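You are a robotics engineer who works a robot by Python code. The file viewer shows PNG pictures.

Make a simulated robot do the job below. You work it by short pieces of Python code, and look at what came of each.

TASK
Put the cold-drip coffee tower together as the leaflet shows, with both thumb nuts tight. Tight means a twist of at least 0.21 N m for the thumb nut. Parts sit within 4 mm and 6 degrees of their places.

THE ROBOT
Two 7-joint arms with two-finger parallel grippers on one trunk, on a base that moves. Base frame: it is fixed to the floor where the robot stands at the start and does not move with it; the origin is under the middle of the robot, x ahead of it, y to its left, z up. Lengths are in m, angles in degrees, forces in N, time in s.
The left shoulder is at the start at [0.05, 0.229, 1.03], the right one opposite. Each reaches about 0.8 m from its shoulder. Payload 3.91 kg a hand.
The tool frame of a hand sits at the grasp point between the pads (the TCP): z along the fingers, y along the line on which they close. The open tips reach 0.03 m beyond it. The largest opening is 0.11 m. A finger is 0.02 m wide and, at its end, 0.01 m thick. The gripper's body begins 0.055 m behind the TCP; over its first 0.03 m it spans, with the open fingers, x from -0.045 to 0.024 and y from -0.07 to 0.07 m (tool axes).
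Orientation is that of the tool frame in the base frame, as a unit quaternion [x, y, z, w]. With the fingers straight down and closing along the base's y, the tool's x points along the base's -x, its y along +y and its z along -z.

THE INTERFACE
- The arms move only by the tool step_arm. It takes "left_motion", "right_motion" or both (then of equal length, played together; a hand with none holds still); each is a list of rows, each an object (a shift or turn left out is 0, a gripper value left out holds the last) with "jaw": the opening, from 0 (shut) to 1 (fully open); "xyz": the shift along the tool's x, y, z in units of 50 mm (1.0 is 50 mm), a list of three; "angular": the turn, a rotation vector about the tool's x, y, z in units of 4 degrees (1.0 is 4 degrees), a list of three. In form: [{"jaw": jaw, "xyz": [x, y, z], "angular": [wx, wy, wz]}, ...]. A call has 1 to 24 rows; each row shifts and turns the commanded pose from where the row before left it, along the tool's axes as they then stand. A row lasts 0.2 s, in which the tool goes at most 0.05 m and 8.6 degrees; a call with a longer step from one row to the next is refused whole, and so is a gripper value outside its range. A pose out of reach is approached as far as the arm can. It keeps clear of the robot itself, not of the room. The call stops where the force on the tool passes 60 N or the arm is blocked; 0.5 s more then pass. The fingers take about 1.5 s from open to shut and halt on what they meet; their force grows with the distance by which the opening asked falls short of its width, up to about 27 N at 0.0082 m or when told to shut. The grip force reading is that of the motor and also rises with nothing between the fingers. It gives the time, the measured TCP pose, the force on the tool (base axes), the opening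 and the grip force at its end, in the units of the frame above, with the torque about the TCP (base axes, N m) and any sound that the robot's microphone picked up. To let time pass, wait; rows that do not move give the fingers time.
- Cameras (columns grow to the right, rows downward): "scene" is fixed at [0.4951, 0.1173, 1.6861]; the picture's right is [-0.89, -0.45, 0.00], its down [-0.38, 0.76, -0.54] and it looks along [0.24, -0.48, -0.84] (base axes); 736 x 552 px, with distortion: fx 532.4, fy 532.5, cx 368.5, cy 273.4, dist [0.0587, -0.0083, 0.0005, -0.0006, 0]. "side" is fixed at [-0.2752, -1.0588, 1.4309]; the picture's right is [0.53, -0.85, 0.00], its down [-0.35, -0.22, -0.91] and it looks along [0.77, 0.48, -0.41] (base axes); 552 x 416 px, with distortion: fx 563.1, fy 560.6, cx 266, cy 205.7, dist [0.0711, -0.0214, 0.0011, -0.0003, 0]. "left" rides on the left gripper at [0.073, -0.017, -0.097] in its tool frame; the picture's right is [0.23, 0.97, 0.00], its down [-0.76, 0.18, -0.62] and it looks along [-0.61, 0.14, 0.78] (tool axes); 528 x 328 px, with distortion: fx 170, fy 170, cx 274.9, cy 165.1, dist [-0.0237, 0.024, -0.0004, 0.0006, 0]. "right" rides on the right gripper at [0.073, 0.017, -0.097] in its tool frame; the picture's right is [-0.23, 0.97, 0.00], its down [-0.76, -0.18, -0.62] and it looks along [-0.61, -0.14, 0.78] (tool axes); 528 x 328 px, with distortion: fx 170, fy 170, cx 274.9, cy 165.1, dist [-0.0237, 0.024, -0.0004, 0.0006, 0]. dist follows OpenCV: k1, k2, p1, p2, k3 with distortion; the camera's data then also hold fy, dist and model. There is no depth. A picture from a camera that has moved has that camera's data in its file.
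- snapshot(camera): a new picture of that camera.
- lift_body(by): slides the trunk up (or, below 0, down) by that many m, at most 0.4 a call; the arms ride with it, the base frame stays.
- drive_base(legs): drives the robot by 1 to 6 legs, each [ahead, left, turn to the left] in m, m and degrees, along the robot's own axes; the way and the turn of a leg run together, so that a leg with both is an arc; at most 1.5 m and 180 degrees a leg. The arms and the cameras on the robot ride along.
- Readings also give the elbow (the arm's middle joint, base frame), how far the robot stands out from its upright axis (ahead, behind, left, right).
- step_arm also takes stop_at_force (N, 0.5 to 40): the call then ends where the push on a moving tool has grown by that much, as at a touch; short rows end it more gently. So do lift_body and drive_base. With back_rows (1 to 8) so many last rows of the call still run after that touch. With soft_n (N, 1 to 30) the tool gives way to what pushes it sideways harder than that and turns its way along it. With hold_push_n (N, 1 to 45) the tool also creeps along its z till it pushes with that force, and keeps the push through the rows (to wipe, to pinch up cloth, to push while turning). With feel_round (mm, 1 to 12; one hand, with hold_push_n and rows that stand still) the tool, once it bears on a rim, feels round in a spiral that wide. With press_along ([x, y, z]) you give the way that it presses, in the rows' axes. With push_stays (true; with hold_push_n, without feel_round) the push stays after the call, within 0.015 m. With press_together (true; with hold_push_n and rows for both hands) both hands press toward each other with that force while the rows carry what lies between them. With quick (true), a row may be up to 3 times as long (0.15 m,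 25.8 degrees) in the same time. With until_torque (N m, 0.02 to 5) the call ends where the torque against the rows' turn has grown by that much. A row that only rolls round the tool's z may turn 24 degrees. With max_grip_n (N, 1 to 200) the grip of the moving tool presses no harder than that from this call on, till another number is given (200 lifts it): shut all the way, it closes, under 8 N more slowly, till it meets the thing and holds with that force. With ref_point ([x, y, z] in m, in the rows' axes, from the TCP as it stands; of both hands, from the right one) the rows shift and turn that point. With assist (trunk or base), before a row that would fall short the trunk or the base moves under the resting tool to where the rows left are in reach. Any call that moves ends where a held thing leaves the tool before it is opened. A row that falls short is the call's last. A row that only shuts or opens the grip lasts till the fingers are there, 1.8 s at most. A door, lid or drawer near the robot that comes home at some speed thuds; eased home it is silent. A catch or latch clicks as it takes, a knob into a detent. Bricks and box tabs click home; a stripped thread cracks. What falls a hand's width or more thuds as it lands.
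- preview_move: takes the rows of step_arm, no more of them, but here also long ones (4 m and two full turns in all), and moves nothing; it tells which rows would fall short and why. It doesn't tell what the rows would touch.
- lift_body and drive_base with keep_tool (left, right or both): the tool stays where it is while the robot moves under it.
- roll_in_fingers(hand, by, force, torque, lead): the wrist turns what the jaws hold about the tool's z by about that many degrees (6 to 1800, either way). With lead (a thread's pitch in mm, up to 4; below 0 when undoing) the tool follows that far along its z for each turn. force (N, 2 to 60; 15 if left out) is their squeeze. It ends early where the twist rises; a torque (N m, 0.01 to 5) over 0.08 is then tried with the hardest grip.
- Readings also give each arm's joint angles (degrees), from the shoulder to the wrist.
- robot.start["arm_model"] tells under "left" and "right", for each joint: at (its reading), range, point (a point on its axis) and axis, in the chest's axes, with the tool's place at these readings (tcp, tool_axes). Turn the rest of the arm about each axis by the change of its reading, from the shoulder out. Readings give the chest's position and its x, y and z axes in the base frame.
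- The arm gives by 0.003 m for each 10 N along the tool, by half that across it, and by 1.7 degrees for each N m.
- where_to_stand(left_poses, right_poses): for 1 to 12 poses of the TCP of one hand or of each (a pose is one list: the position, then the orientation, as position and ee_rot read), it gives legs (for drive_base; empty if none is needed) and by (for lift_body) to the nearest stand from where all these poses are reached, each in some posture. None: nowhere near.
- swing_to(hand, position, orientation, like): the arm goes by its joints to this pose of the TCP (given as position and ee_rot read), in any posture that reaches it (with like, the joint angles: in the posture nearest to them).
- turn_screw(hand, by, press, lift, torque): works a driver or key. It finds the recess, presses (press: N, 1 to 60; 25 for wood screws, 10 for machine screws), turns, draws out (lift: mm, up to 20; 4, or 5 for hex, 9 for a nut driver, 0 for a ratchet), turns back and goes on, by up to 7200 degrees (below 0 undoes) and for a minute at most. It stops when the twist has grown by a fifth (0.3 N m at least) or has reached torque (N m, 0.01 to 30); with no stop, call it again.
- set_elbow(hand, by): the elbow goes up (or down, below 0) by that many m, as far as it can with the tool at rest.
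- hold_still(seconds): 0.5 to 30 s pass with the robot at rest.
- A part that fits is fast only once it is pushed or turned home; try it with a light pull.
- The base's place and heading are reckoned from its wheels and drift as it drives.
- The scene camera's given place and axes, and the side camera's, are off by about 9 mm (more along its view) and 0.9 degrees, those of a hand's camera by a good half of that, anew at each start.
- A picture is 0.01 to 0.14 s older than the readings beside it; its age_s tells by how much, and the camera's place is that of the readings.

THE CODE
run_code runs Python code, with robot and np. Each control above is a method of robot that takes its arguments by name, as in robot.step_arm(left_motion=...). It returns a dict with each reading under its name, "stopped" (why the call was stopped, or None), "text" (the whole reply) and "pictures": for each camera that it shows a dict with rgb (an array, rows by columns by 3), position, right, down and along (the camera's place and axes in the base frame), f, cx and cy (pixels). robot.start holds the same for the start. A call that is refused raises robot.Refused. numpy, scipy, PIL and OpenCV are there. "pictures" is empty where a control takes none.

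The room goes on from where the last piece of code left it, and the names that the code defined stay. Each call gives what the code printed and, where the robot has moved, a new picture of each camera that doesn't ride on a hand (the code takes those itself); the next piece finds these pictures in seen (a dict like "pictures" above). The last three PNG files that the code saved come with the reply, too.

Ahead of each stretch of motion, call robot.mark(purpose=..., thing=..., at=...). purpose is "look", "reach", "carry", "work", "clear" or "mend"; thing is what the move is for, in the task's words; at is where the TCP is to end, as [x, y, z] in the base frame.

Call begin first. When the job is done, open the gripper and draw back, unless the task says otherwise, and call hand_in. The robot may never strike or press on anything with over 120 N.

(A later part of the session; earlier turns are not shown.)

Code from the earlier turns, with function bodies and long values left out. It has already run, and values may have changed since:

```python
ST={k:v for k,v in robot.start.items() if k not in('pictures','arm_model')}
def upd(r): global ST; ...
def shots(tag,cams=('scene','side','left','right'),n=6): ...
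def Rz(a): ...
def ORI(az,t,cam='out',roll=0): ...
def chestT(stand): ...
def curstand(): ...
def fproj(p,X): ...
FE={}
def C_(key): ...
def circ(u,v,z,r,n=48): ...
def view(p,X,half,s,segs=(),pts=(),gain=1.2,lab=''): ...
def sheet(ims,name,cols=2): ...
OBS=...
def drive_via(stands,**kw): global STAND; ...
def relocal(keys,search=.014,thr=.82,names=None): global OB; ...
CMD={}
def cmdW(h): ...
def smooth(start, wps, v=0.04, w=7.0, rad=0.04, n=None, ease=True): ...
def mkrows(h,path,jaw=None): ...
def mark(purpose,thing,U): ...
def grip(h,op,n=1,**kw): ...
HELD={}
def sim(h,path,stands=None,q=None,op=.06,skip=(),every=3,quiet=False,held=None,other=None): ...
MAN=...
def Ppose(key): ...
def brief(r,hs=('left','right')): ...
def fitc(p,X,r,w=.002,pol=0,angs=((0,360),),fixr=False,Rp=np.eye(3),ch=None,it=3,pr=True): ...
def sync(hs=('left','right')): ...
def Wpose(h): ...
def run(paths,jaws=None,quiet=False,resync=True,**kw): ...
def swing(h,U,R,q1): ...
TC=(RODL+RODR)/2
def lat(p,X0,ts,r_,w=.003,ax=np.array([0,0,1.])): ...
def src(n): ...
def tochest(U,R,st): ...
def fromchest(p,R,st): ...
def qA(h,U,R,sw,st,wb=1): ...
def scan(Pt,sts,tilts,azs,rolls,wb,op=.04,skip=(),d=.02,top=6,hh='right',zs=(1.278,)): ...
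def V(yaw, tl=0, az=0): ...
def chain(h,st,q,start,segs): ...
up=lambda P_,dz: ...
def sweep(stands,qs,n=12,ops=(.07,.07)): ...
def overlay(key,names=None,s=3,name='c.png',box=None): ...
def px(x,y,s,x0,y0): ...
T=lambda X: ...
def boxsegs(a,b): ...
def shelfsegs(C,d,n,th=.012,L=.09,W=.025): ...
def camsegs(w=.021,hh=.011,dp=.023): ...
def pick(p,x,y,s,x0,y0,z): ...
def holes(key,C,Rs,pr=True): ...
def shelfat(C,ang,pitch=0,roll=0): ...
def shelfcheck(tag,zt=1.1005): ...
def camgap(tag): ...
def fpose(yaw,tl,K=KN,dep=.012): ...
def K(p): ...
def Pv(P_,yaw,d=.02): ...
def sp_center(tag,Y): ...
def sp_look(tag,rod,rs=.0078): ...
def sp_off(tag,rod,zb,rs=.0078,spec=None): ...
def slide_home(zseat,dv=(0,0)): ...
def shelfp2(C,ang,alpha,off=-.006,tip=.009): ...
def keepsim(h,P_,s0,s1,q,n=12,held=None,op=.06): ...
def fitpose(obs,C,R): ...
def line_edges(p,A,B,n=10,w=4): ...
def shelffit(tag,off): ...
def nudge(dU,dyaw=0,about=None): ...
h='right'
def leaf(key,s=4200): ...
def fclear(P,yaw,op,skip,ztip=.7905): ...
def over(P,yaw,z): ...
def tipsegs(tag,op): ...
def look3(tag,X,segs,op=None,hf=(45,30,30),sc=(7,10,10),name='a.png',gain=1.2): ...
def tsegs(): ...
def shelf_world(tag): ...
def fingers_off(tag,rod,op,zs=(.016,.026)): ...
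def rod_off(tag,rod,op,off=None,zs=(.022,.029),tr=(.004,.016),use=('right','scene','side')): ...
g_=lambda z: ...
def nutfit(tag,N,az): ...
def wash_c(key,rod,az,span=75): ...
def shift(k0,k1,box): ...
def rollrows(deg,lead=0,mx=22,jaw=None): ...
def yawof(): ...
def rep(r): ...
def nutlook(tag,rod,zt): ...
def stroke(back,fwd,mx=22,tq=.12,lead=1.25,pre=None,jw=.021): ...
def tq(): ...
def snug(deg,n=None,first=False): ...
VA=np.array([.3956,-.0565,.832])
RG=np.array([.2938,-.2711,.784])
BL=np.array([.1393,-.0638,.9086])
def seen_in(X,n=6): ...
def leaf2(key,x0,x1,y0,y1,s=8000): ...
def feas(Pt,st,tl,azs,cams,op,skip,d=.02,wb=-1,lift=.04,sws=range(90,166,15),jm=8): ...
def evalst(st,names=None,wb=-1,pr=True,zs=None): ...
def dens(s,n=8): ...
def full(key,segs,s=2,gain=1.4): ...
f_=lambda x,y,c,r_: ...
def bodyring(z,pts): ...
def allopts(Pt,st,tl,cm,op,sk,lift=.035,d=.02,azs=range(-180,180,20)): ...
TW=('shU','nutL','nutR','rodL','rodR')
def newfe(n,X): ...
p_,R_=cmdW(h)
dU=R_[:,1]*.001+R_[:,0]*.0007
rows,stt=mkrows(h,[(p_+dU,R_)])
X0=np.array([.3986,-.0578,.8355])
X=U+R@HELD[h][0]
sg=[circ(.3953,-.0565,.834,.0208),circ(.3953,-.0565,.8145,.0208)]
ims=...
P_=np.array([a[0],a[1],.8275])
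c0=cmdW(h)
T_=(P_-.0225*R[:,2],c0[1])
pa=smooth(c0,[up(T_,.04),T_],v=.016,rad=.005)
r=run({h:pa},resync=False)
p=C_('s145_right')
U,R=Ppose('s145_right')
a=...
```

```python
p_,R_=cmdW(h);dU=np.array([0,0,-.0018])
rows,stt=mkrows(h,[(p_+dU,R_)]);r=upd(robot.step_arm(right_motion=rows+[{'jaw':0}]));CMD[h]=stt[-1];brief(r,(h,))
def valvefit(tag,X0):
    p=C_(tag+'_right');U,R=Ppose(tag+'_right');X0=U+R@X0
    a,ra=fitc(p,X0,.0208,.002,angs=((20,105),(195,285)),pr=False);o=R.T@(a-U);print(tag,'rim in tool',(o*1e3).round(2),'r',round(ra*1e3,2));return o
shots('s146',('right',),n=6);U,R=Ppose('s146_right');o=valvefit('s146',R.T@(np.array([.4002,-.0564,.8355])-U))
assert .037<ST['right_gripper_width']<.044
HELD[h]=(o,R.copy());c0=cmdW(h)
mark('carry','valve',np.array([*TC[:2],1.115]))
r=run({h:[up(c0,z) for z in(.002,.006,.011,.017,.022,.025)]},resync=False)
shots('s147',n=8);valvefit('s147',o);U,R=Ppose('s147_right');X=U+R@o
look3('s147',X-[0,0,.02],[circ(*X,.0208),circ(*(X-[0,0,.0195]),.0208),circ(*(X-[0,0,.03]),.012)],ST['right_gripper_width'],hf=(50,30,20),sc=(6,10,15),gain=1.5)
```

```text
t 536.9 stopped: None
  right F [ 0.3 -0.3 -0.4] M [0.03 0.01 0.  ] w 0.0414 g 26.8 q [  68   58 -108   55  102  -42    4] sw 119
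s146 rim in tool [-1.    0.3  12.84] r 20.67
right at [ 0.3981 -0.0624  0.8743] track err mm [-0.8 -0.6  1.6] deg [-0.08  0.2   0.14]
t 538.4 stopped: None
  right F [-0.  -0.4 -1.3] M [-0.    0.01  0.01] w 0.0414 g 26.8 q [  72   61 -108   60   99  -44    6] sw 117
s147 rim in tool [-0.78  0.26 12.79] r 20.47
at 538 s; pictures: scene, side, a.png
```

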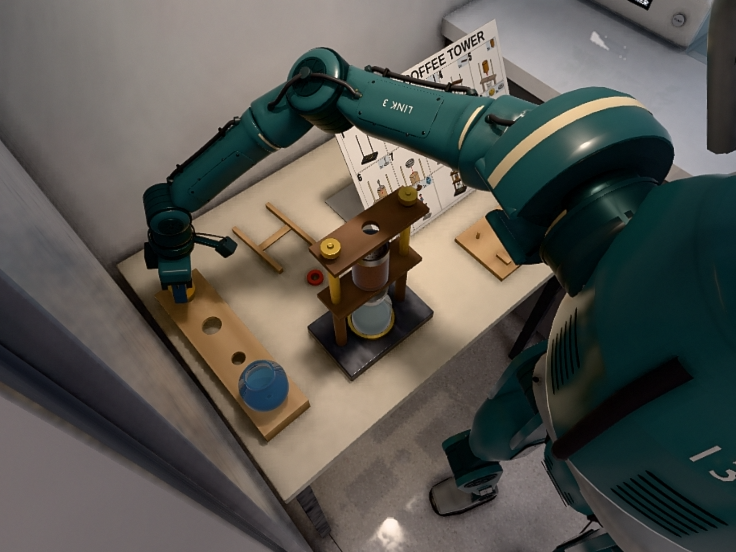

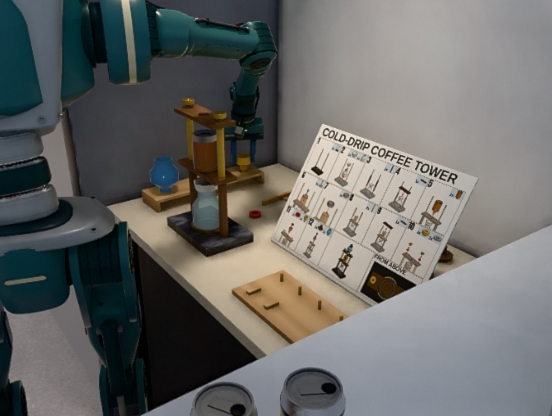

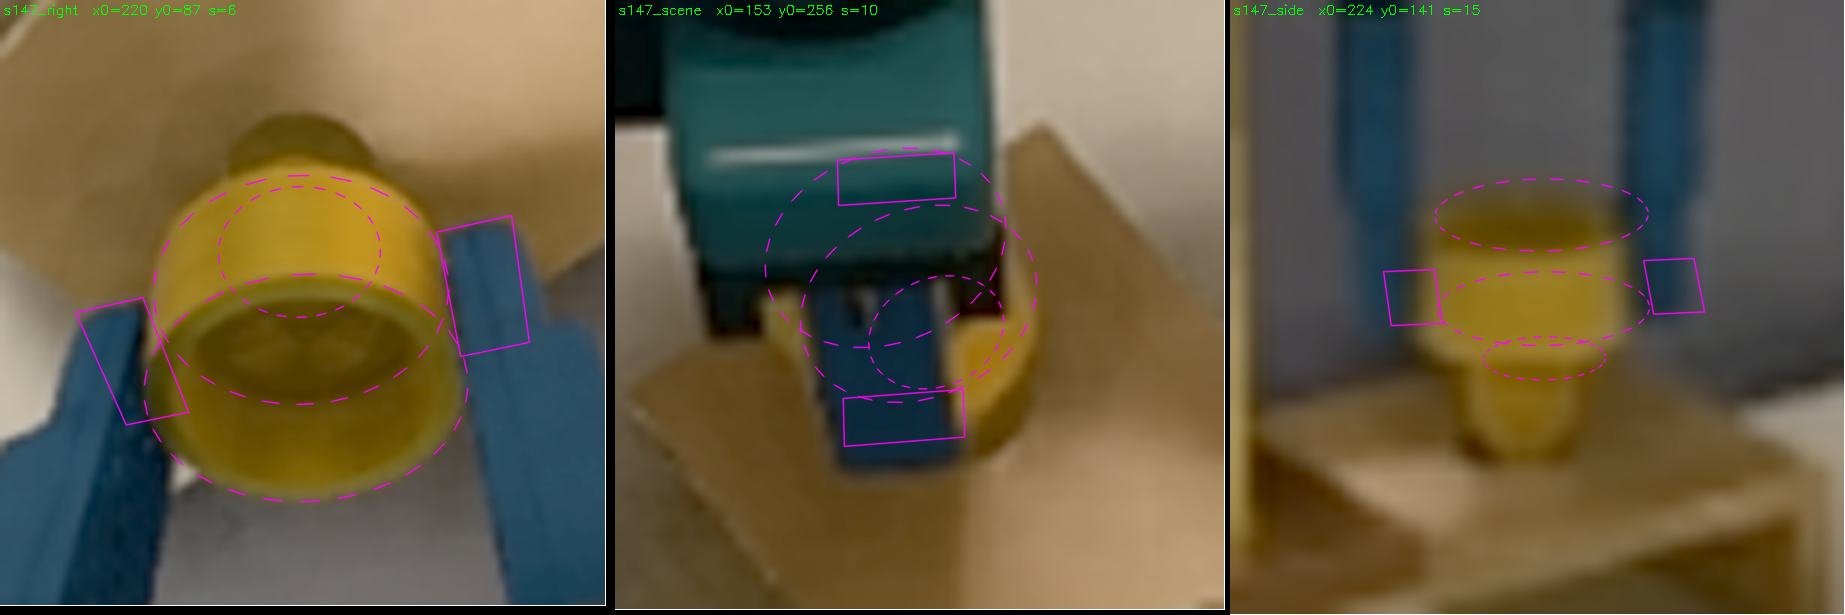

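```python
OBS.pop('valve',None)
c0=cmdW(h);s0=curstand();q0=np.array(ST['right_joint angles'],float)
def ride(P_,sa,sb): 
    a,b=chestT(sa),chestT(sb);return (b[1]@(a[1].T@(P_[0]-a[0]))+b[0],b[1]@a[1].T@P_[1])
Pc=(np.array([.245,-.105,1.17]),ORI(75,12,'in'))
pa=smooth(c0,[up(c0,.05)],v=.014)
pb=smooth(pa[-1],[up(c0,.13),(np.array([.33,-.085,1.12]),ORI(68,12,'in')),Pc],v=.035)
q1=sim(h,pa[:-1]+pb,op=.042,every=4,skip=('rack',))
OBSv=('c',*TC[:2],.021,1.08,1.101)
for R2 in((-.277,-.48,63.5),(-.277,-.495,63)):
  R2=(*R2,s0[3]);Pd=ride(Pc,s0,R2);print('==',R2,Pd[0].round(3))
  for az in(70,110):
    Rp_=ORI(az,12,'in');T0=np.array([*TC[:2],1.1002])-Rp_@HELD[h][0];print(' az',az)
    q=chain(h,R2,q1,Pd,[('place',[(T0+[0,0,.045],Rp_),(T0,Rp_)],TW),
       ('ring',[(T0+[0,0,.04],Rp_),(np.array([.27,-.28,1.14]),V(-115)),over(RG,-125,.95),over(RG,-125,.813)],TW[:0]),
       ('ring place',[over(RG,-125,1.0),(np.array([.27,-.28,1.15]),V(-120)),over(TC,-115,1.15),over(TC,-115,1.13)],TW),
       ('blue',[over(TC,-115,1.16),(np.array([.14,-.10,1.15]),V(-115)),over(BL,-115,1.05),over(BL,-115,.922)],('blue',)),
       ('blue place',[over(BL,-115,1.1),(np.array([.14,-.11,1.25]),V(-115)),over(TC,-115,1.255),over(TC,-115,1.215)],('blue',))])
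```

```text
3 [ 0.399 -0.062  0.911] [  77   65 -108   65   96  -49    9] sw 113 err 0.0 (0.071, 'fridge') (0.05, 'fridge')  0.338
   7 [ 0.394 -0.063  1.006] [  90   72 -106   76   91  -62   13] sw 103 err 0.0 (0.073, 'fridge') (0.051, 'fridge')  0.338
   11 [ 0.329 -0.085  1.116] [ 103   81 -101   97   88  -81   18] sw 90 err 0.0 (0.096, 'fridge') (0.073, 'fridge')  0.338
   15 [ 0.245 -0.105  1.17 ] [109  84 -96 114  92 -90  25] sw 84 err 0.0 (0.117, 'fridge') (0.094, 'fridge')  0.338
  worst arm (0.071, 'fridge') hand (0.05, 'fridge') held (9, '') arms 0.338 err 0.0 end [109  84 -96 114  92 -90  25] sw 84
== (-0.277, -0.48, 63.5, np.float64(1.2801)) [ 0.262 -0.299  1.17 ]
 az 70
    place {'clear': (0.177, 'self'), 'jm': 10, 'err': 0.0, 'step': 6, 'tot': 74, 'm6': 82, 'q': [104, 79, -100, 134, 85, -82, 48]} sw 91
    ring {'clear': (0.06, 'shU'), 'jm': 10, 'err': 0.0, 'step': 9, 'tot': 251, 'm6': 48, 'q': [69, 55, -113, 73, 90, -48, 28]} sw 118
    ring place {'clear': (0.062, 'amberT'), 'jm': 19, 'err': 0.0, 'step': 7, 'tot': 222, 'm6': 50, 'q': [107, 72, -101, 125, 97, -92, 51]} sw 92
    blue {'clear': (0.027, 'nutL'), 'jm': 20, 'err': 0.0, 'step': 9, 'tot': 202, 'm6': 68, 'q': [80, 26, -106, 65, 91, -68, 38]} sw 103
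    blue place {'clear': (0.042, 'fridge'), 'jm': 10, 'err': 0.0, 'step': 8, 'tot': 234, 'm6': 70, 'q': [120, 69, -100, 120, 109, -101, 50]} sw 89
 az 110
    place {'clear': (0.204, 'self'), 'jm': 14, 'err': 0.0, 'step': 4, 'tot': 77, 'm6': 79, 'q': [103, 82, -100, 130, 93, -79, 1]} sw 90
    ring {'clear': (0.06, 'shU'), 'jm': 15, 'err': 0.0, 'step': 6, 'tot': 259, 'm6': 48, 'q': [69, 55, -113, 73, 90, -48, 28]} sw 118
    ring place {'clear': (0.062, 'amberT'), 'jm': 19, 'err': 0.0, 'step': 7, 'tot': 222, 'm6': 50, 'q': [107, 72, -101, 125, 97, -92, 51]} sw 92
    blue {'clear': (0.027, 'nutL'), 'jm': 20, 'err': 0.0, 'step': 9, 'tot': 202, 'm6': 68, 'q': [80, 26, -106, 65, 91, -68, 38]} sw 103
    blue place {'clear': (0.042, 'fridge'), 'jm': 10, 'err': 0.0, 'step': 8, 'tot': 234, 'm6': 70, 'q': [120, 69, -100, 120, 109, -101, 50]} sw 89
== (-0.277, -0.495, 63, np.float64(1.2801)) [ 0.264 -0.319  1.17 ]
 az 70
    place {'clear': (0.183, 'self'), 'jm': 13, 'err': 0.0, 'step': 6, 'tot': 77, 'm6': 82, 'q': [103, 75, -100, 131, 85, -82, 49]} sw 92
    ring {'clear': (0.06, 'shU'), 'jm': 13, 'err': 0.0, 'step': 9, 'tot': 247, 'm6': 49, 'q': [68, 52, -111, 69, 90, -49, 27]} sw 116
    ring place {'clear': (0.062, 'amberT'), 'jm': 20, 'err': 0.0, 'step': 7, 'tot': 218, 'm6': 52, 'q': [106, 68, -100, 122, 97, -91, 51]} sw 93
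    blue {'clear': (0.023, 'nutL'), 'jm': 22, 'err': 0.0, 'step': 9, 'tot': 204, 'm6': 69, 'q': [79, 22, -105, 58, 91, -69, 35]} sw 102
    blue place {'clear': (0.038, 'nutL'), 'jm': 11, 'err': 0.0, 'step': 9, 'tot': 238, 'm6': 71, 'q': [119, 66, -99, 117, 108, -100, 50]} sw 90
 az 110
    place {'clear': (0.209, 'self'), 'jm': 17, 'err': 0.0, 'step': 4, 'tot': 77, 'm6': 78, 'q': [103, 78, -100, 127, 93, -78, 2]} sw 91
    ring {'clear': (0.06, 'shU'), 'jm': 17, 'err': 0.0, 'step': 6, 'tot': 253, 'm6': 49, 'q': [69, 52, -112, 69, 91, -49, 27]} sw 117
    ring place {'clear': (0.062, 'amberT'), 'jm': 21, 'err': 0.0, 'step': 7, 'tot': 218, 'm6': 51, 'q': [107, 68, -101, 122, 98, -90, 51]} sw 93
    blue {'clear': (0.024, 'nutL'), 'jm': 22, 'err': 0.0, 'step': 9, 'tot': 204, 'm6': 68, 'q': [80, 22, -106, 58, 92, -68, 35]} sw 103
    blue place {'clear': (0.039, 'nutL'), 'jm': 12, 'err': 0.0, 'step': 9, 'tot': 237, 'm6': 70, 'q': [120, 66, -100, 117, 109, -100, 50]} sw 91
at 538 s; pictures: none, as the robot has not moved
```

```python
Pc=(np.array([.245,-.105,1.17]),ORI(88,12,'in'))
pb=smooth(pa[-1],[up(c0,.13),(np.array([.33,-.085,1.12]),ORI(74,12,'in')),Pc],v=.035)
r=run({h:pa[:-1]+pb},resync=False)
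if not r['stopped']:
    R2=(-.277,-.478,63.5);sweep([R2],{'left':np.array(ST['left_joint angles']),'right':np.array(ST['right_joint angles'])})
    r=drive_via([R2]);brief(r);sync()
shots('s148',n=8);U,R=Ppose('s148_right');print(U,ST['right_gripper_width'])
overlay('s148_right',s=3.4,name='a.png')
```

```text
right at [ 0.2451 -0.1046  1.1716] track err mm [0.1 0.4 1.6] deg [-0.21 -0.02 -0.02]
t 542.1 stopped: None
  right F [ 0.  -0.1 -1.1] M [ 0.02 -0.02  0.01] w 0.0414 g 26.8 q [103  85 -90 112  94 -90  11] sw 83
   ((0.185, 'self'), 'left', np.float64(0.0), [-0.524, -0.024, 0.886])
   ((0.066, 'nutL'), 'right', np.float64(0.55), [0.255, -0.209, 1.172])
   ((np.float64(1.003), 'scanner'), 'b', np.float64(0.0), 0)
stand 13 [-0.2775 -0.4781 63.788   1.2835]
t 543.8 stopped: None
  left F [-0.7  0.9 -1. ] M [-0.05 -0.    0.02] w 0.0721 g 0.1 q [  67   92 -124  133 -149   44   57] sw 125
  right F [ 1.  -0.6 -1.7] M [-0.01 -0.   -0.03] w 0.0414 g 27.3 q [103  85 -90 112  94 -90  11] sw 83
[ 0.2611 -0.2969  1.1707] 0.0414
at 544 s; pictures: scene, side, a.png
```

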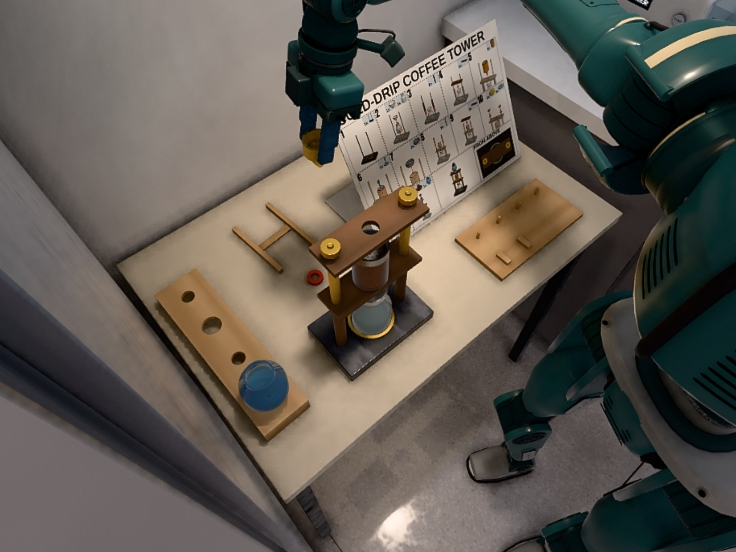

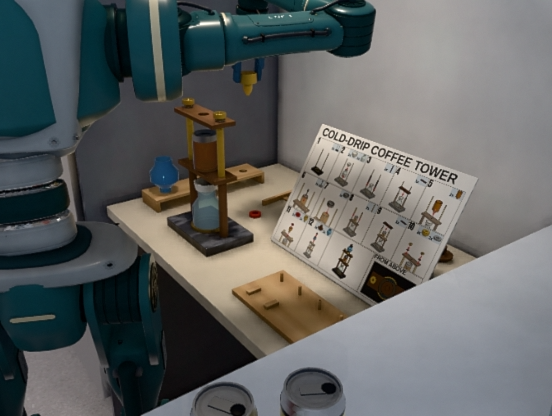

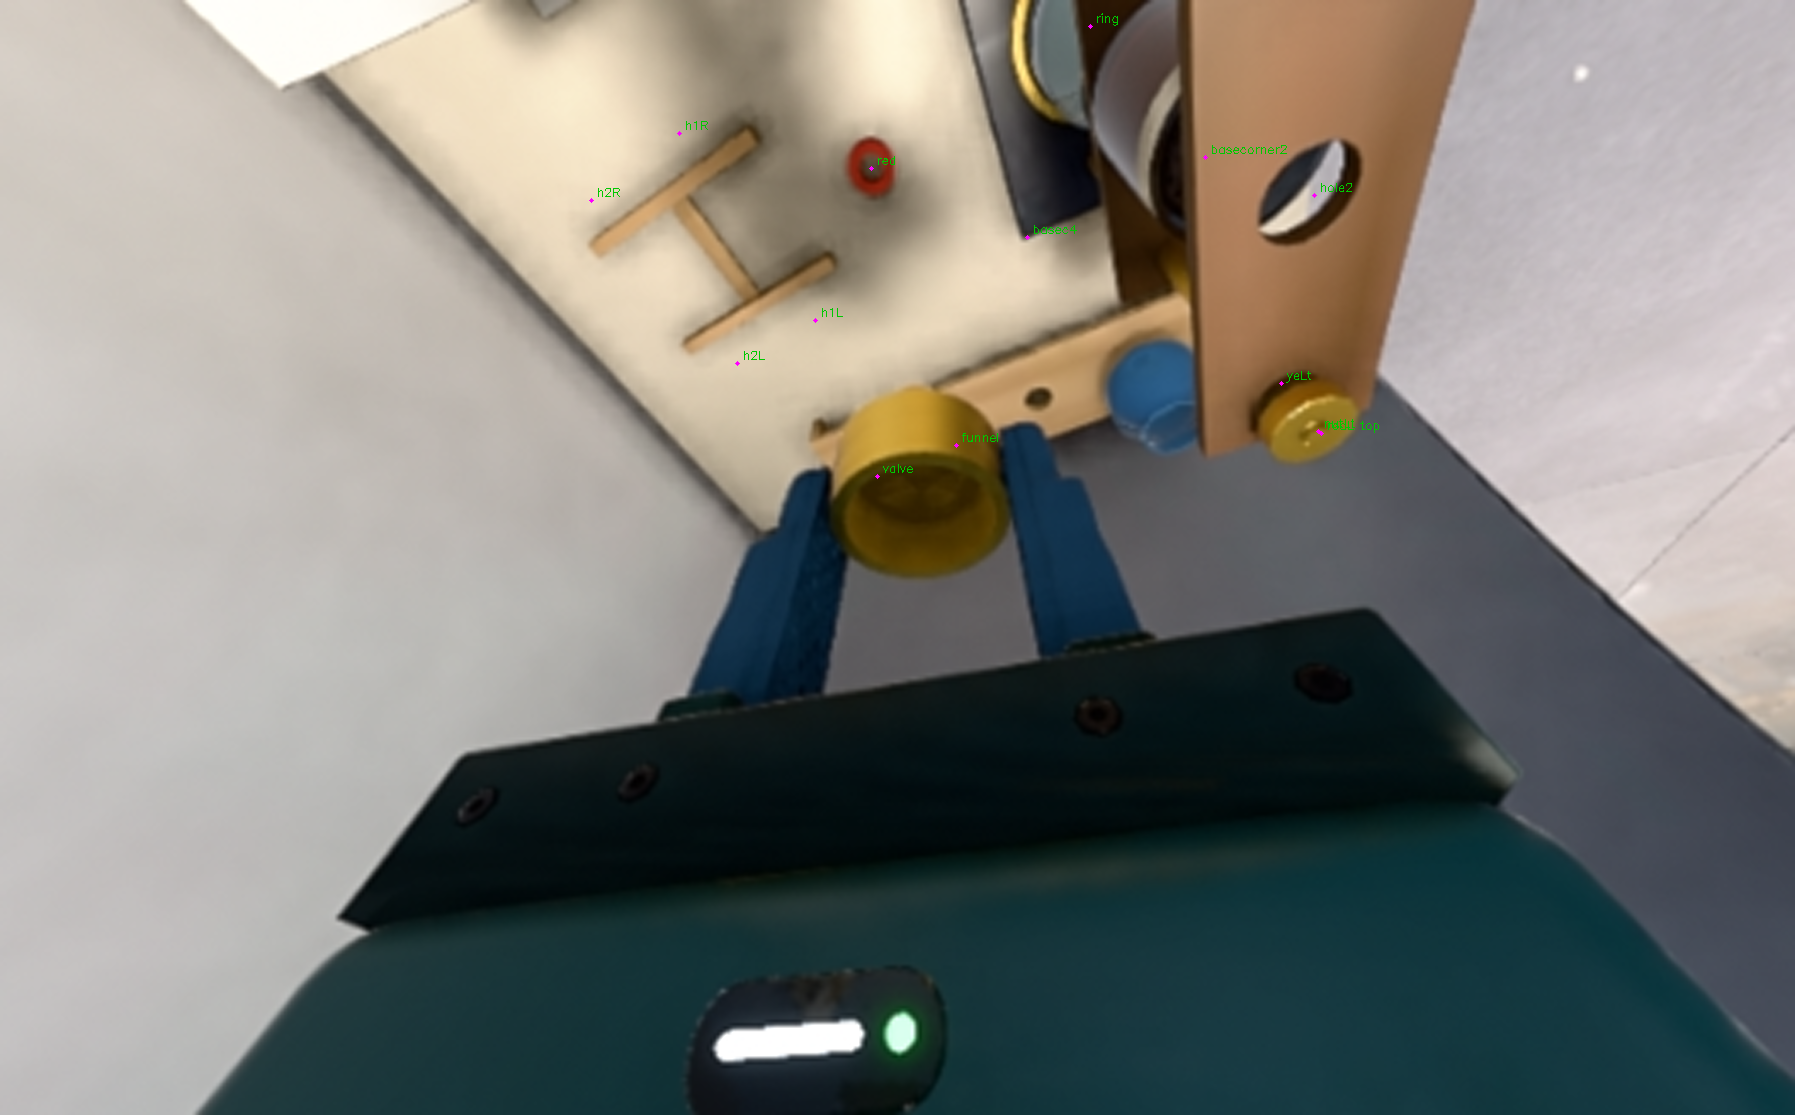

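```python
p=C_('s148_right');FE['red']['X']=np.array([.2938,-.2703,.786]);FE['valve']['X']=np.array([9.,9,9])
a,_=fitc(p,pick(p,1310,191,3.4,0,0,1.0797),.0124,.003);MAN.append(('s148_right','hole2',fproj(p,a)[0],.5))
a,_=fitc(p,pick(p,1312,428,3.4,0,0,1.098),.0138,.003,angs=((40,220),));MAN.append(('s148_right','nutLt',fproj(p,a)[0],.5))
MAN.append(('s148_right','red',px(871.5,167,3.4,0,0),.5));MAN.append(('s148_right','basec4',px(1026,239,3.4,0,0),.5))
relocal(['s148_right'],names=['red']);sync();print(np.round(curstand(),4),Wpose(h)[0])
o=valvefit('s148',HELD[h][0]);U,R=Ppose('s148_right');X=U+R@o;print(X,np.degrees(np.arccos(-R[2,2])))
def vsegs(X,ax=np.array([0,0,1.])): return [circ(*X,.0208),circ(*(X-ax*.0205),.0208),circ(*(X-ax*.036),.0115),np.array([X,X-ax*.06])]
look3('s148',X-[0,0,.025],vsegs(X),None,hf=(44,30,20),sc=(7,10,15),gain=1.5)
for c in('side','scene'):
    for ts,rr in((np.linspace(-.034,-.028,5),.0115),(np.linspace(-.047,-.043,4),.007)): print(c,lat(C_('s148_'+c),X,ts,rr,.004))
```

```text
fit s148 right [ 0.1464 -0.2895  1.0797] r 0.0122 mad mm 0.09 72
   fit s148 right [ 0.1462 -0.2194  1.098 ] r 0.013 mad mm 0.11 36
stand 13 cor mm/deg [0.99 5.02 0.44] +- [0.78 0.8  0.26] {'s148_right': (4, 0.16)}
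[-0.2788 -0.4783 63.8212  1.2835] [ 0.2597 -0.2967  1.1707]
s148 rim in tool [-1.02  0.13 12.84] r 20.47
[ 0.2601 -0.2931  1.1583] 11.729883120511765
side {'n': array([ 0.8371, -0.5471]), 'a': np.float64(0.001615110911662124), 'b': np.float64(0.023712817142296814), 'med': 0.00085900909970771, 'r': 0.011189747462198842, 'k': 5, 'sd': 2.1004480543212784e-05}
side {'n': array([ 0.837 , -0.5472]), 'a': np.float64(0.0029013009595877455), 'b': np.float64(0.03898388133570315), 'med': 0.0011320717542752435, 'r': 0.007485100546334084, 'k': 4, 'sd': 4.653193592950723e-05}
scene {'n': array([-0.5395, -0.842 ]), 'a': np.float64(0.001223405568877961), 'b': np.float64(0.0007414646925091334), 'med': 0.0011893198473056938, 'r': 0.009866982140099758, 'k': 5, 'sd': 5.6589245297779386e-05}
scene {'n': array([-0.5359, -0.8443]), 'a': np.float64(-0.019839488429371575), 'b': np.float64(-0.40150040914187707), 'med': -0.0019287589741128729, 'r': 0.007850045034477995, 'k': 4, 'sd': 0.00013292436746519974}
at 544 s; pictures: a.png
```

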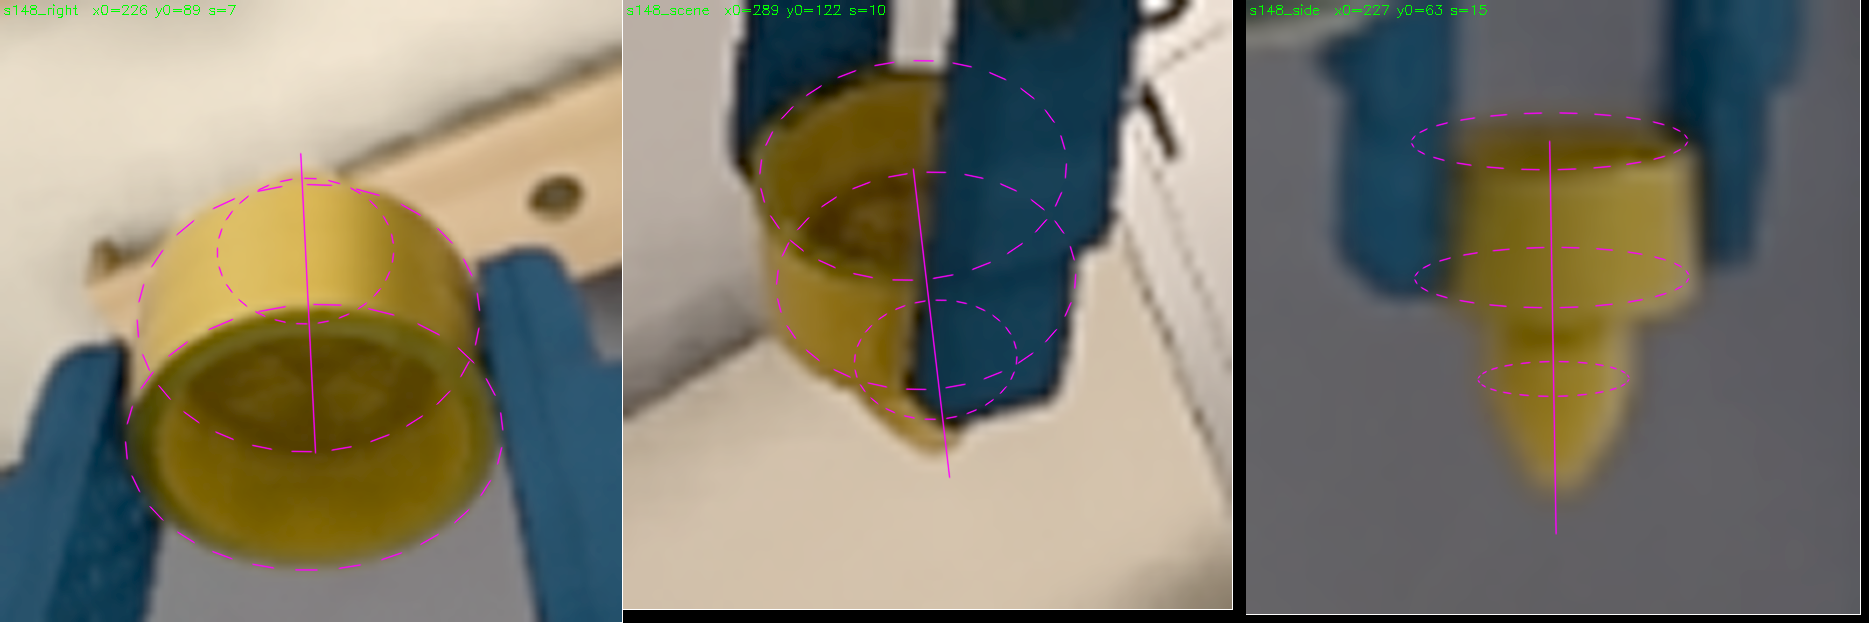

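```python
HELD[h]=(o,HELD[h][1]);c0=cmdW(h)
Rp_=Rz(np.radians(8))@c0[1];T0=np.array([*TC[:2],1.135])-Rp_@o
pa=smooth(c0,[(T0+[.03,0,.022],Rp_),(T0+[0,0,.018],Rp_),(T0,Rp_)],v=.028,rad=.012)
sim(h,pa,op=.042,every=2)
mark('carry','valve',T0-[0,0,.034])
r=run({h:pa},resync=False)
shots('s149',n=10);U,R=Ppose('s149_right');X=U+R@o;print((X[:2]-TC[:2])*1e3,X[2])
def vsegs(X,ax=np.array([0,0,1.])): return [circ(*X,.0208),circ(*(X-ax*.0215),.0208),circ(*(X-ax*.034),.0112),np.array([X,X-ax*.054])]
look3('s149',X-[0,0,.035],vsegs(X)+[circ(*TC[:2],1.0797,.0124)],None,hf=(44,30,22),sc=(7,10,14),gain=1.5)
for c in('side',):
    for ts,rr in((np.linspace(-.034,-.028,5),.0112),(np.linspace(-.045,-.041,4),.008)): print(c,lat(C_('s149_'+c),X,ts,rr,.004))
```

```text
1 [ 0.224 -0.295  1.17 ] [103  85 -89 119  95 -90  14] sw 84 err 0.0 (0.184, 'shU') (0.062, 'shU')  0.338
   3 [ 0.178 -0.293  1.169] [103  83 -89 126  96 -89  18] sw 85 err 0.0 (0.178, 'shU') (0.058, 'shU')  0.338
   5 [ 0.145 -0.293  1.155] [102  81 -90 131  94 -87  25] sw 86 err 0.0 (0.164, 'shU') (0.044, 'shU')  0.338
   6 [ 0.145 -0.293  1.147] [101  82 -91 132  93 -86  25] sw 87 err 0.0 (0.156, 'shU') (0.036, 'shU')  0.338
  worst arm (0.156, 'shU') hand (0.036, 'shU') held (9, '') arms 0.338 err 0.0 end [101  82 -91 132  93 -86  25] sw 87
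right at [ 0.1452 -0.2935  1.1487] track err mm [ 0.2 -0.6  1.3] deg [ 0.03  0.08 -0.05]
t 545.6 stopped: None
  right F [ 0.2  0.1 -1.3] M [ 0.02 -0.   -0.03] w 0.0414 g 27.2 q [ 99  81 -88 131  93 -86  25] sw 86
[ 0.1569 -0.6183] 1.1363170022941578
side {'n': array([ 0.8776, -0.4794]), 'a': np.float64(0.006077223274074231), 'b': np.float64(0.11665557436587817), 'med': 0.002595054111708299, 'r': 0.010285256854896587, 'k': 5, 'sd': 7.740057199069486e-05}
side {'n': array([ 0.8785, -0.4777]), 'a': np.float64(0.0049902610414706925), 'b': np.float64(0.1303528839424024), 'med': -0.0005788688950893977, 'r': 0.009042314495620407, 'k': 4, 'sd': 4.1522292870834355e-05}
at 546 s; pictures: scene, side, a.png
```

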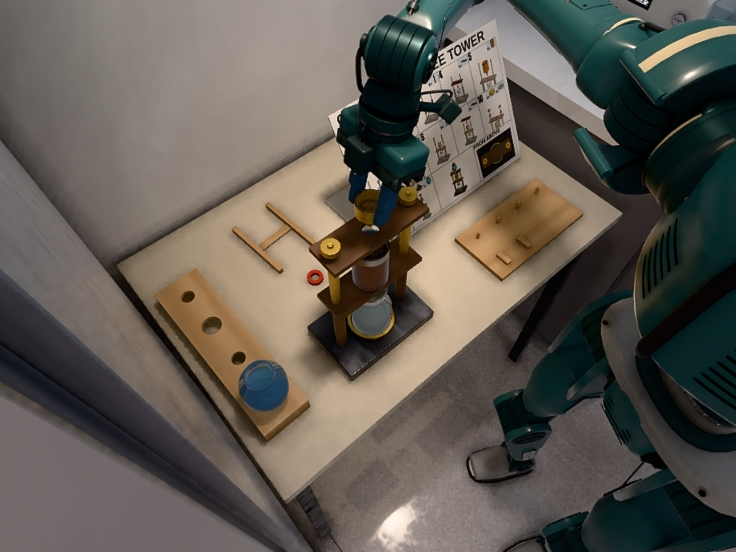

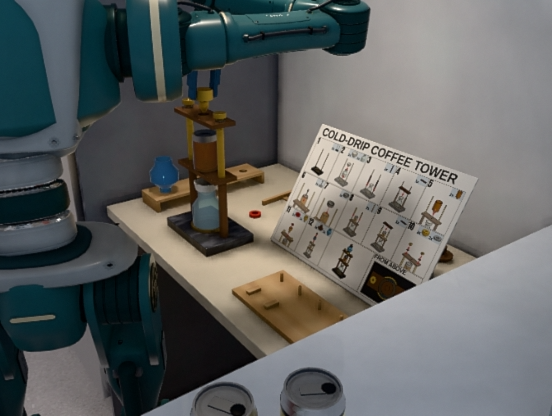

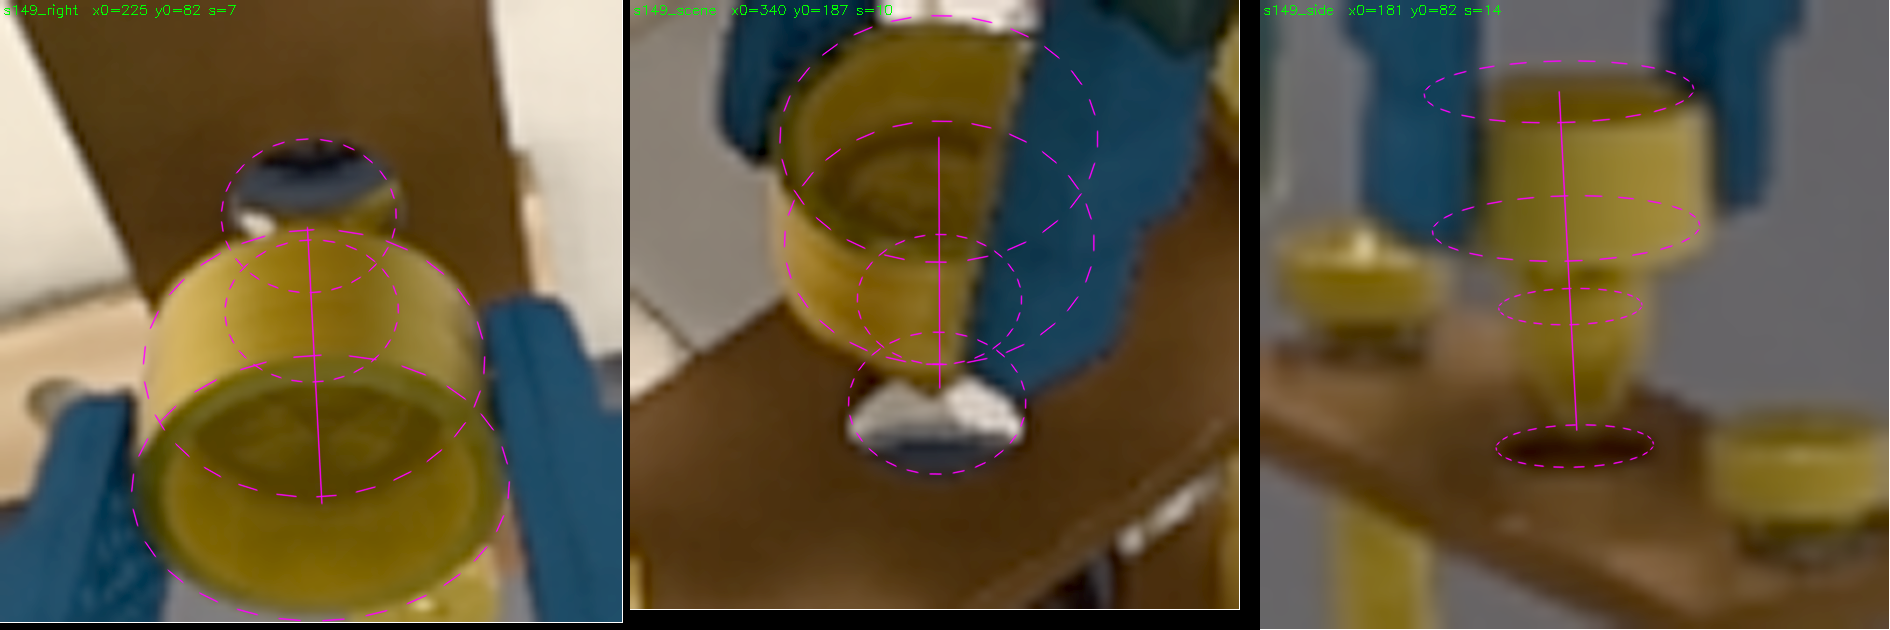

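```python
p_,R_=cmdW(h);p_=p_+[-.0013,.0005,0]
zs=[.004,.009,.014,.019,.024,.028,.031,.033,.0345,.036,.0375,.039]
r=run({h:[(p_-[0,0,z],R_) for z in zs]},stop_at_force=4,resync=False)
shots('s150',n=10);U,R=Ppose('s150_right');X=U+R@o;print((X[:2]-TC[:2])*1e3,X[2])
XV=np.array([*TC[:2],1.1012])
look3('s150',XV-[0,0,.015],vsegs(XV),None,hf=(44,30,22),sc=(7,10,14),gain=1.5)
```

```text
right at [ 0.1441 -0.2918  1.1164] track err mm [0.4 0.6 8. ] deg [ 0.15  0.02 -0.08]
t 548.3 stopped: stopped in row 11 (right hand): the force on the tool changed by as much as was asked; the commanded pose now lies on the row's line, as far along as the tool got
  right F [-0.   0.1  0.4] M [ 0.01 -0.02  0.01] w 0.0414 g 26.7 q [ 94  82 -91 132  88 -82  26] sw 89
  > stopped in row 11 (right hand): the force on the tool changed by as much as was asked; the commanded pose now lies on the row's line, as far along as the tool got
[-0.9163  1.1193] 1.1040431588820012
at 548 s; pictures: scene, side, a.png
```

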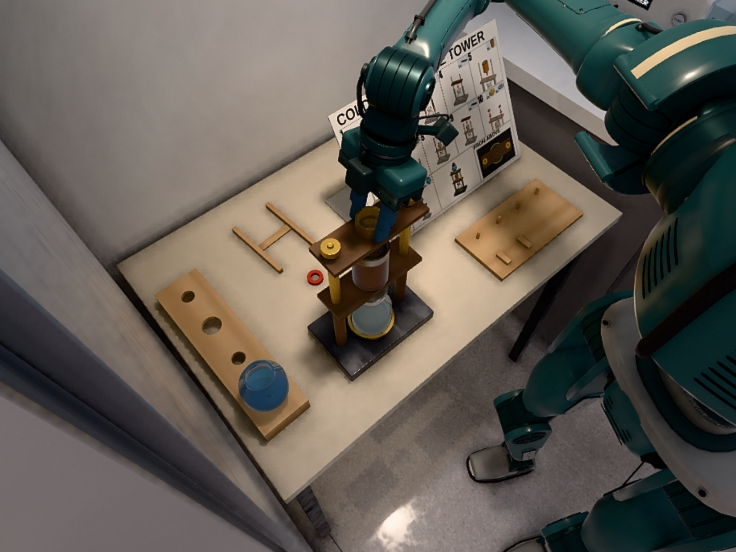

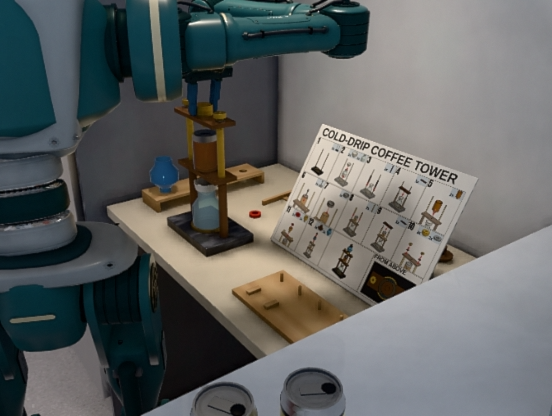

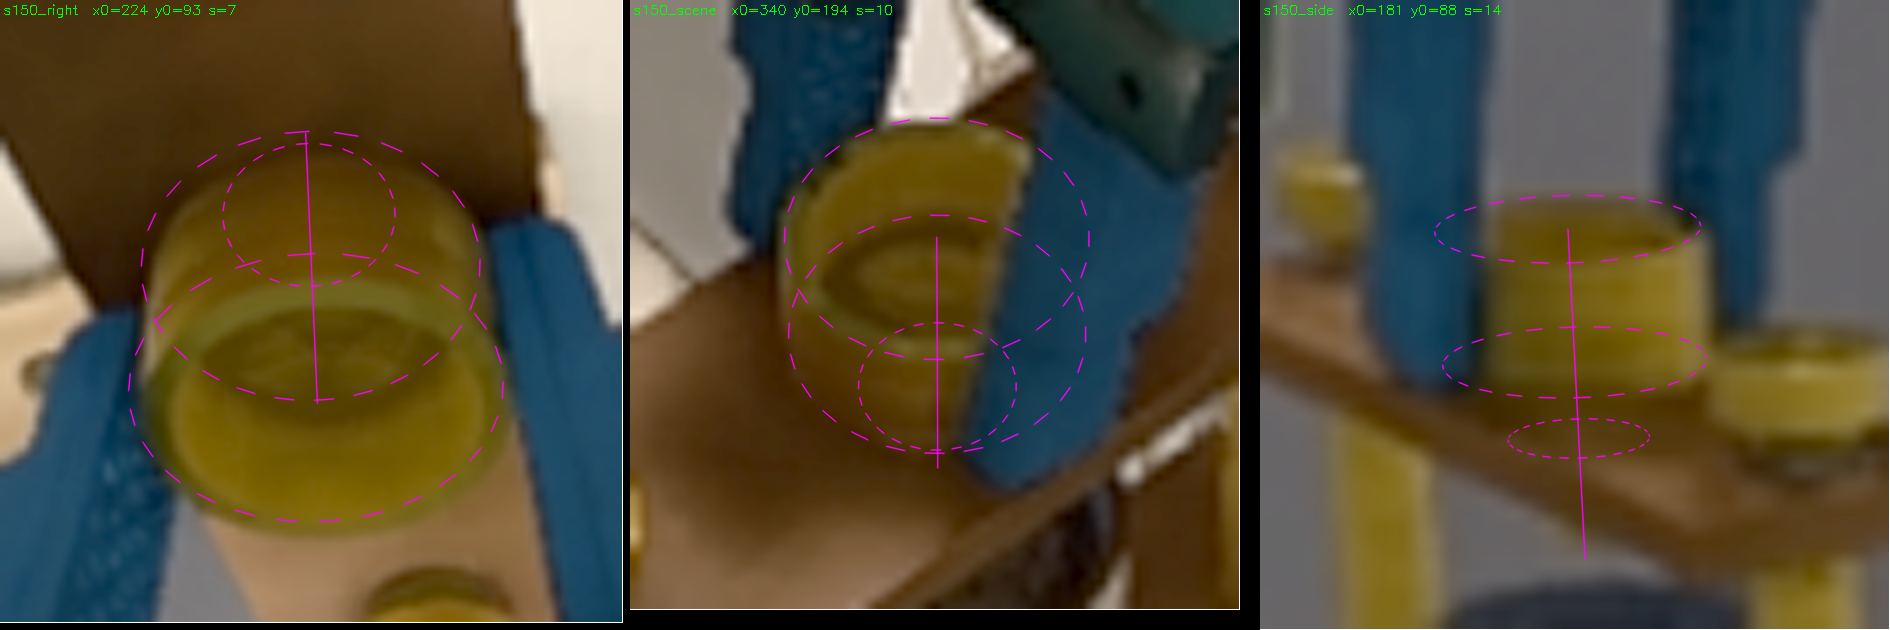

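```python
OBS['valveT']=('c',*TC[:2],.021,1.047,1.1015);RG=np.array([.2938,-.2703,.7875])
mark('clear','valve',cmdW(h)[0]+[0,0,.04])
grip(h,.056);sync((h,));c0=cmdW(h)
pa=smooth(c0,[up(c0,.04),(np.array([.265,-.28,1.15]),V(-100)),over(RG,-108,1.02),over(RG,-108,.85)],v=.038,rad=.03)
sim(h,pa,op=.056,every=2,skip=('valveT',))
mark('reach','gasket ring',[*RG[:2],.813])
r=run({h:pa},{h:[None]*5+[.044]},resync=False)
shots('s151',n=8);p=C_('s151_right');U,R=Ppose('s151_right')
for z in(.786,.788,.79):
    a,ra=fitc(p,[*RG[:2],z],.0157,.003,ch=(1,0,0),pol=0,angs=((-108-70,-108+70),),pr=False);a1,r1=fitc(p,[*RG[:2],z],.0157,.003,ch=(0,1,0),angs=((-108+100,-108+260),),pr=False)
    print(z,a.round(4),round(ra,4),a1.round(4),round(r1,4))
look3('s151',RG+[0,0,.01],[circ(*RG,.0157),circ(*RG,.0085),circ(*RG[:2],.78,.0157)],.044,hf=(45,30,25),sc=(7,10,12))
XV=np.array([*TC[:2],1.1012]);sheet([view(C_('s151_'+c),XV-[0,0,.02],hf,sc,vsegs(XV),gain=1.5) for c,hf,sc in(('scene',30,13),('side',22,18))],'b.png',2)
```

```text
t 548.9 stopped: None
  right F [-0.1  0.8 -0.5] M [-0.01  0.03 -0.03] w 0.0563 g 0.1 q [ 94  82 -91 132  88 -82  26] sw 89
   1 [ 0.168 -0.29   1.155] [ 99  80 -87 126  95 -90  23] sw 86 err 0.0 (0.164, 'shU') (0.044, 'shU')  0.338
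   3 [ 0.239 -0.283  1.151] [ 98  77 -89 110  95 -96  15] sw 86 err 0.0 (0.172, 'shU') (0.048, 'shU')  0.338
   5 [ 0.276 -0.276  1.101] [ 93  75 -92 102  91 -90  13] sw 90 err 0.0 (0.143, 'shU') (0.06, 'shU')  0.338
   7 [ 0.291 -0.271  1.031] [ 86  73 -97  97  88 -80  15] sw 96 err 0.0 (0.104, 'shU') (0.053, 'shU')  0.338
   9 [ 0.294 -0.27   0.96 ] [  79   70 -100   92   85  -70   15] sw 102 err 0.0 (0.081, 'shU') (0.052, 'shU')  0.338
   11 [ 0.294 -0.27   0.889] [  72   64 -103   84   84  -60   14] sw 108 err 0.0 (0.06, 'shU') (0.055, 'shT')  0.338
   13 [ 0.294 -0.27   0.85 ] [  67   61 -104   79   85  -55   13] sw 111 err 0.0 (0.062, 'amberT') (0.034, 'bat')  0.338
  worst arm (0.06, 'shU') hand (0.024, 'shU') held (9, '') arms 0.338 err 0.0 end [  67   61 -104   79   85  -55   13] sw 111
right at [ 0.2962 -0.2691  0.8489] track err mm [ 2.4  1.2 -1.1] deg [0.02 0.04 0.05]
t 552.1 stopped: None
  right F [ 0.1 -0.6 -0.5] M [-0.    0.01  0.  ] w 0.0441 g 0.0 q [  66   60 -102   78   84  -55   12] sw 110
0.786 [ 0.291  -0.2734  0.786 ] 0.0136 [ 0.2944 -0.269   0.786 ] 0.0157
0.788 [ 0.2905 -0.274   0.788 ] 0.0134 [ 0.2939 -0.2697  0.788 ] 0.0155
0.79 [ 0.2901 -0.2747  0.79  ] 0.0134 [ 0.2934 -0.2705  0.79  ] 0.0153
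at 552 s; pictures: scene, side, a.png, b.png
```

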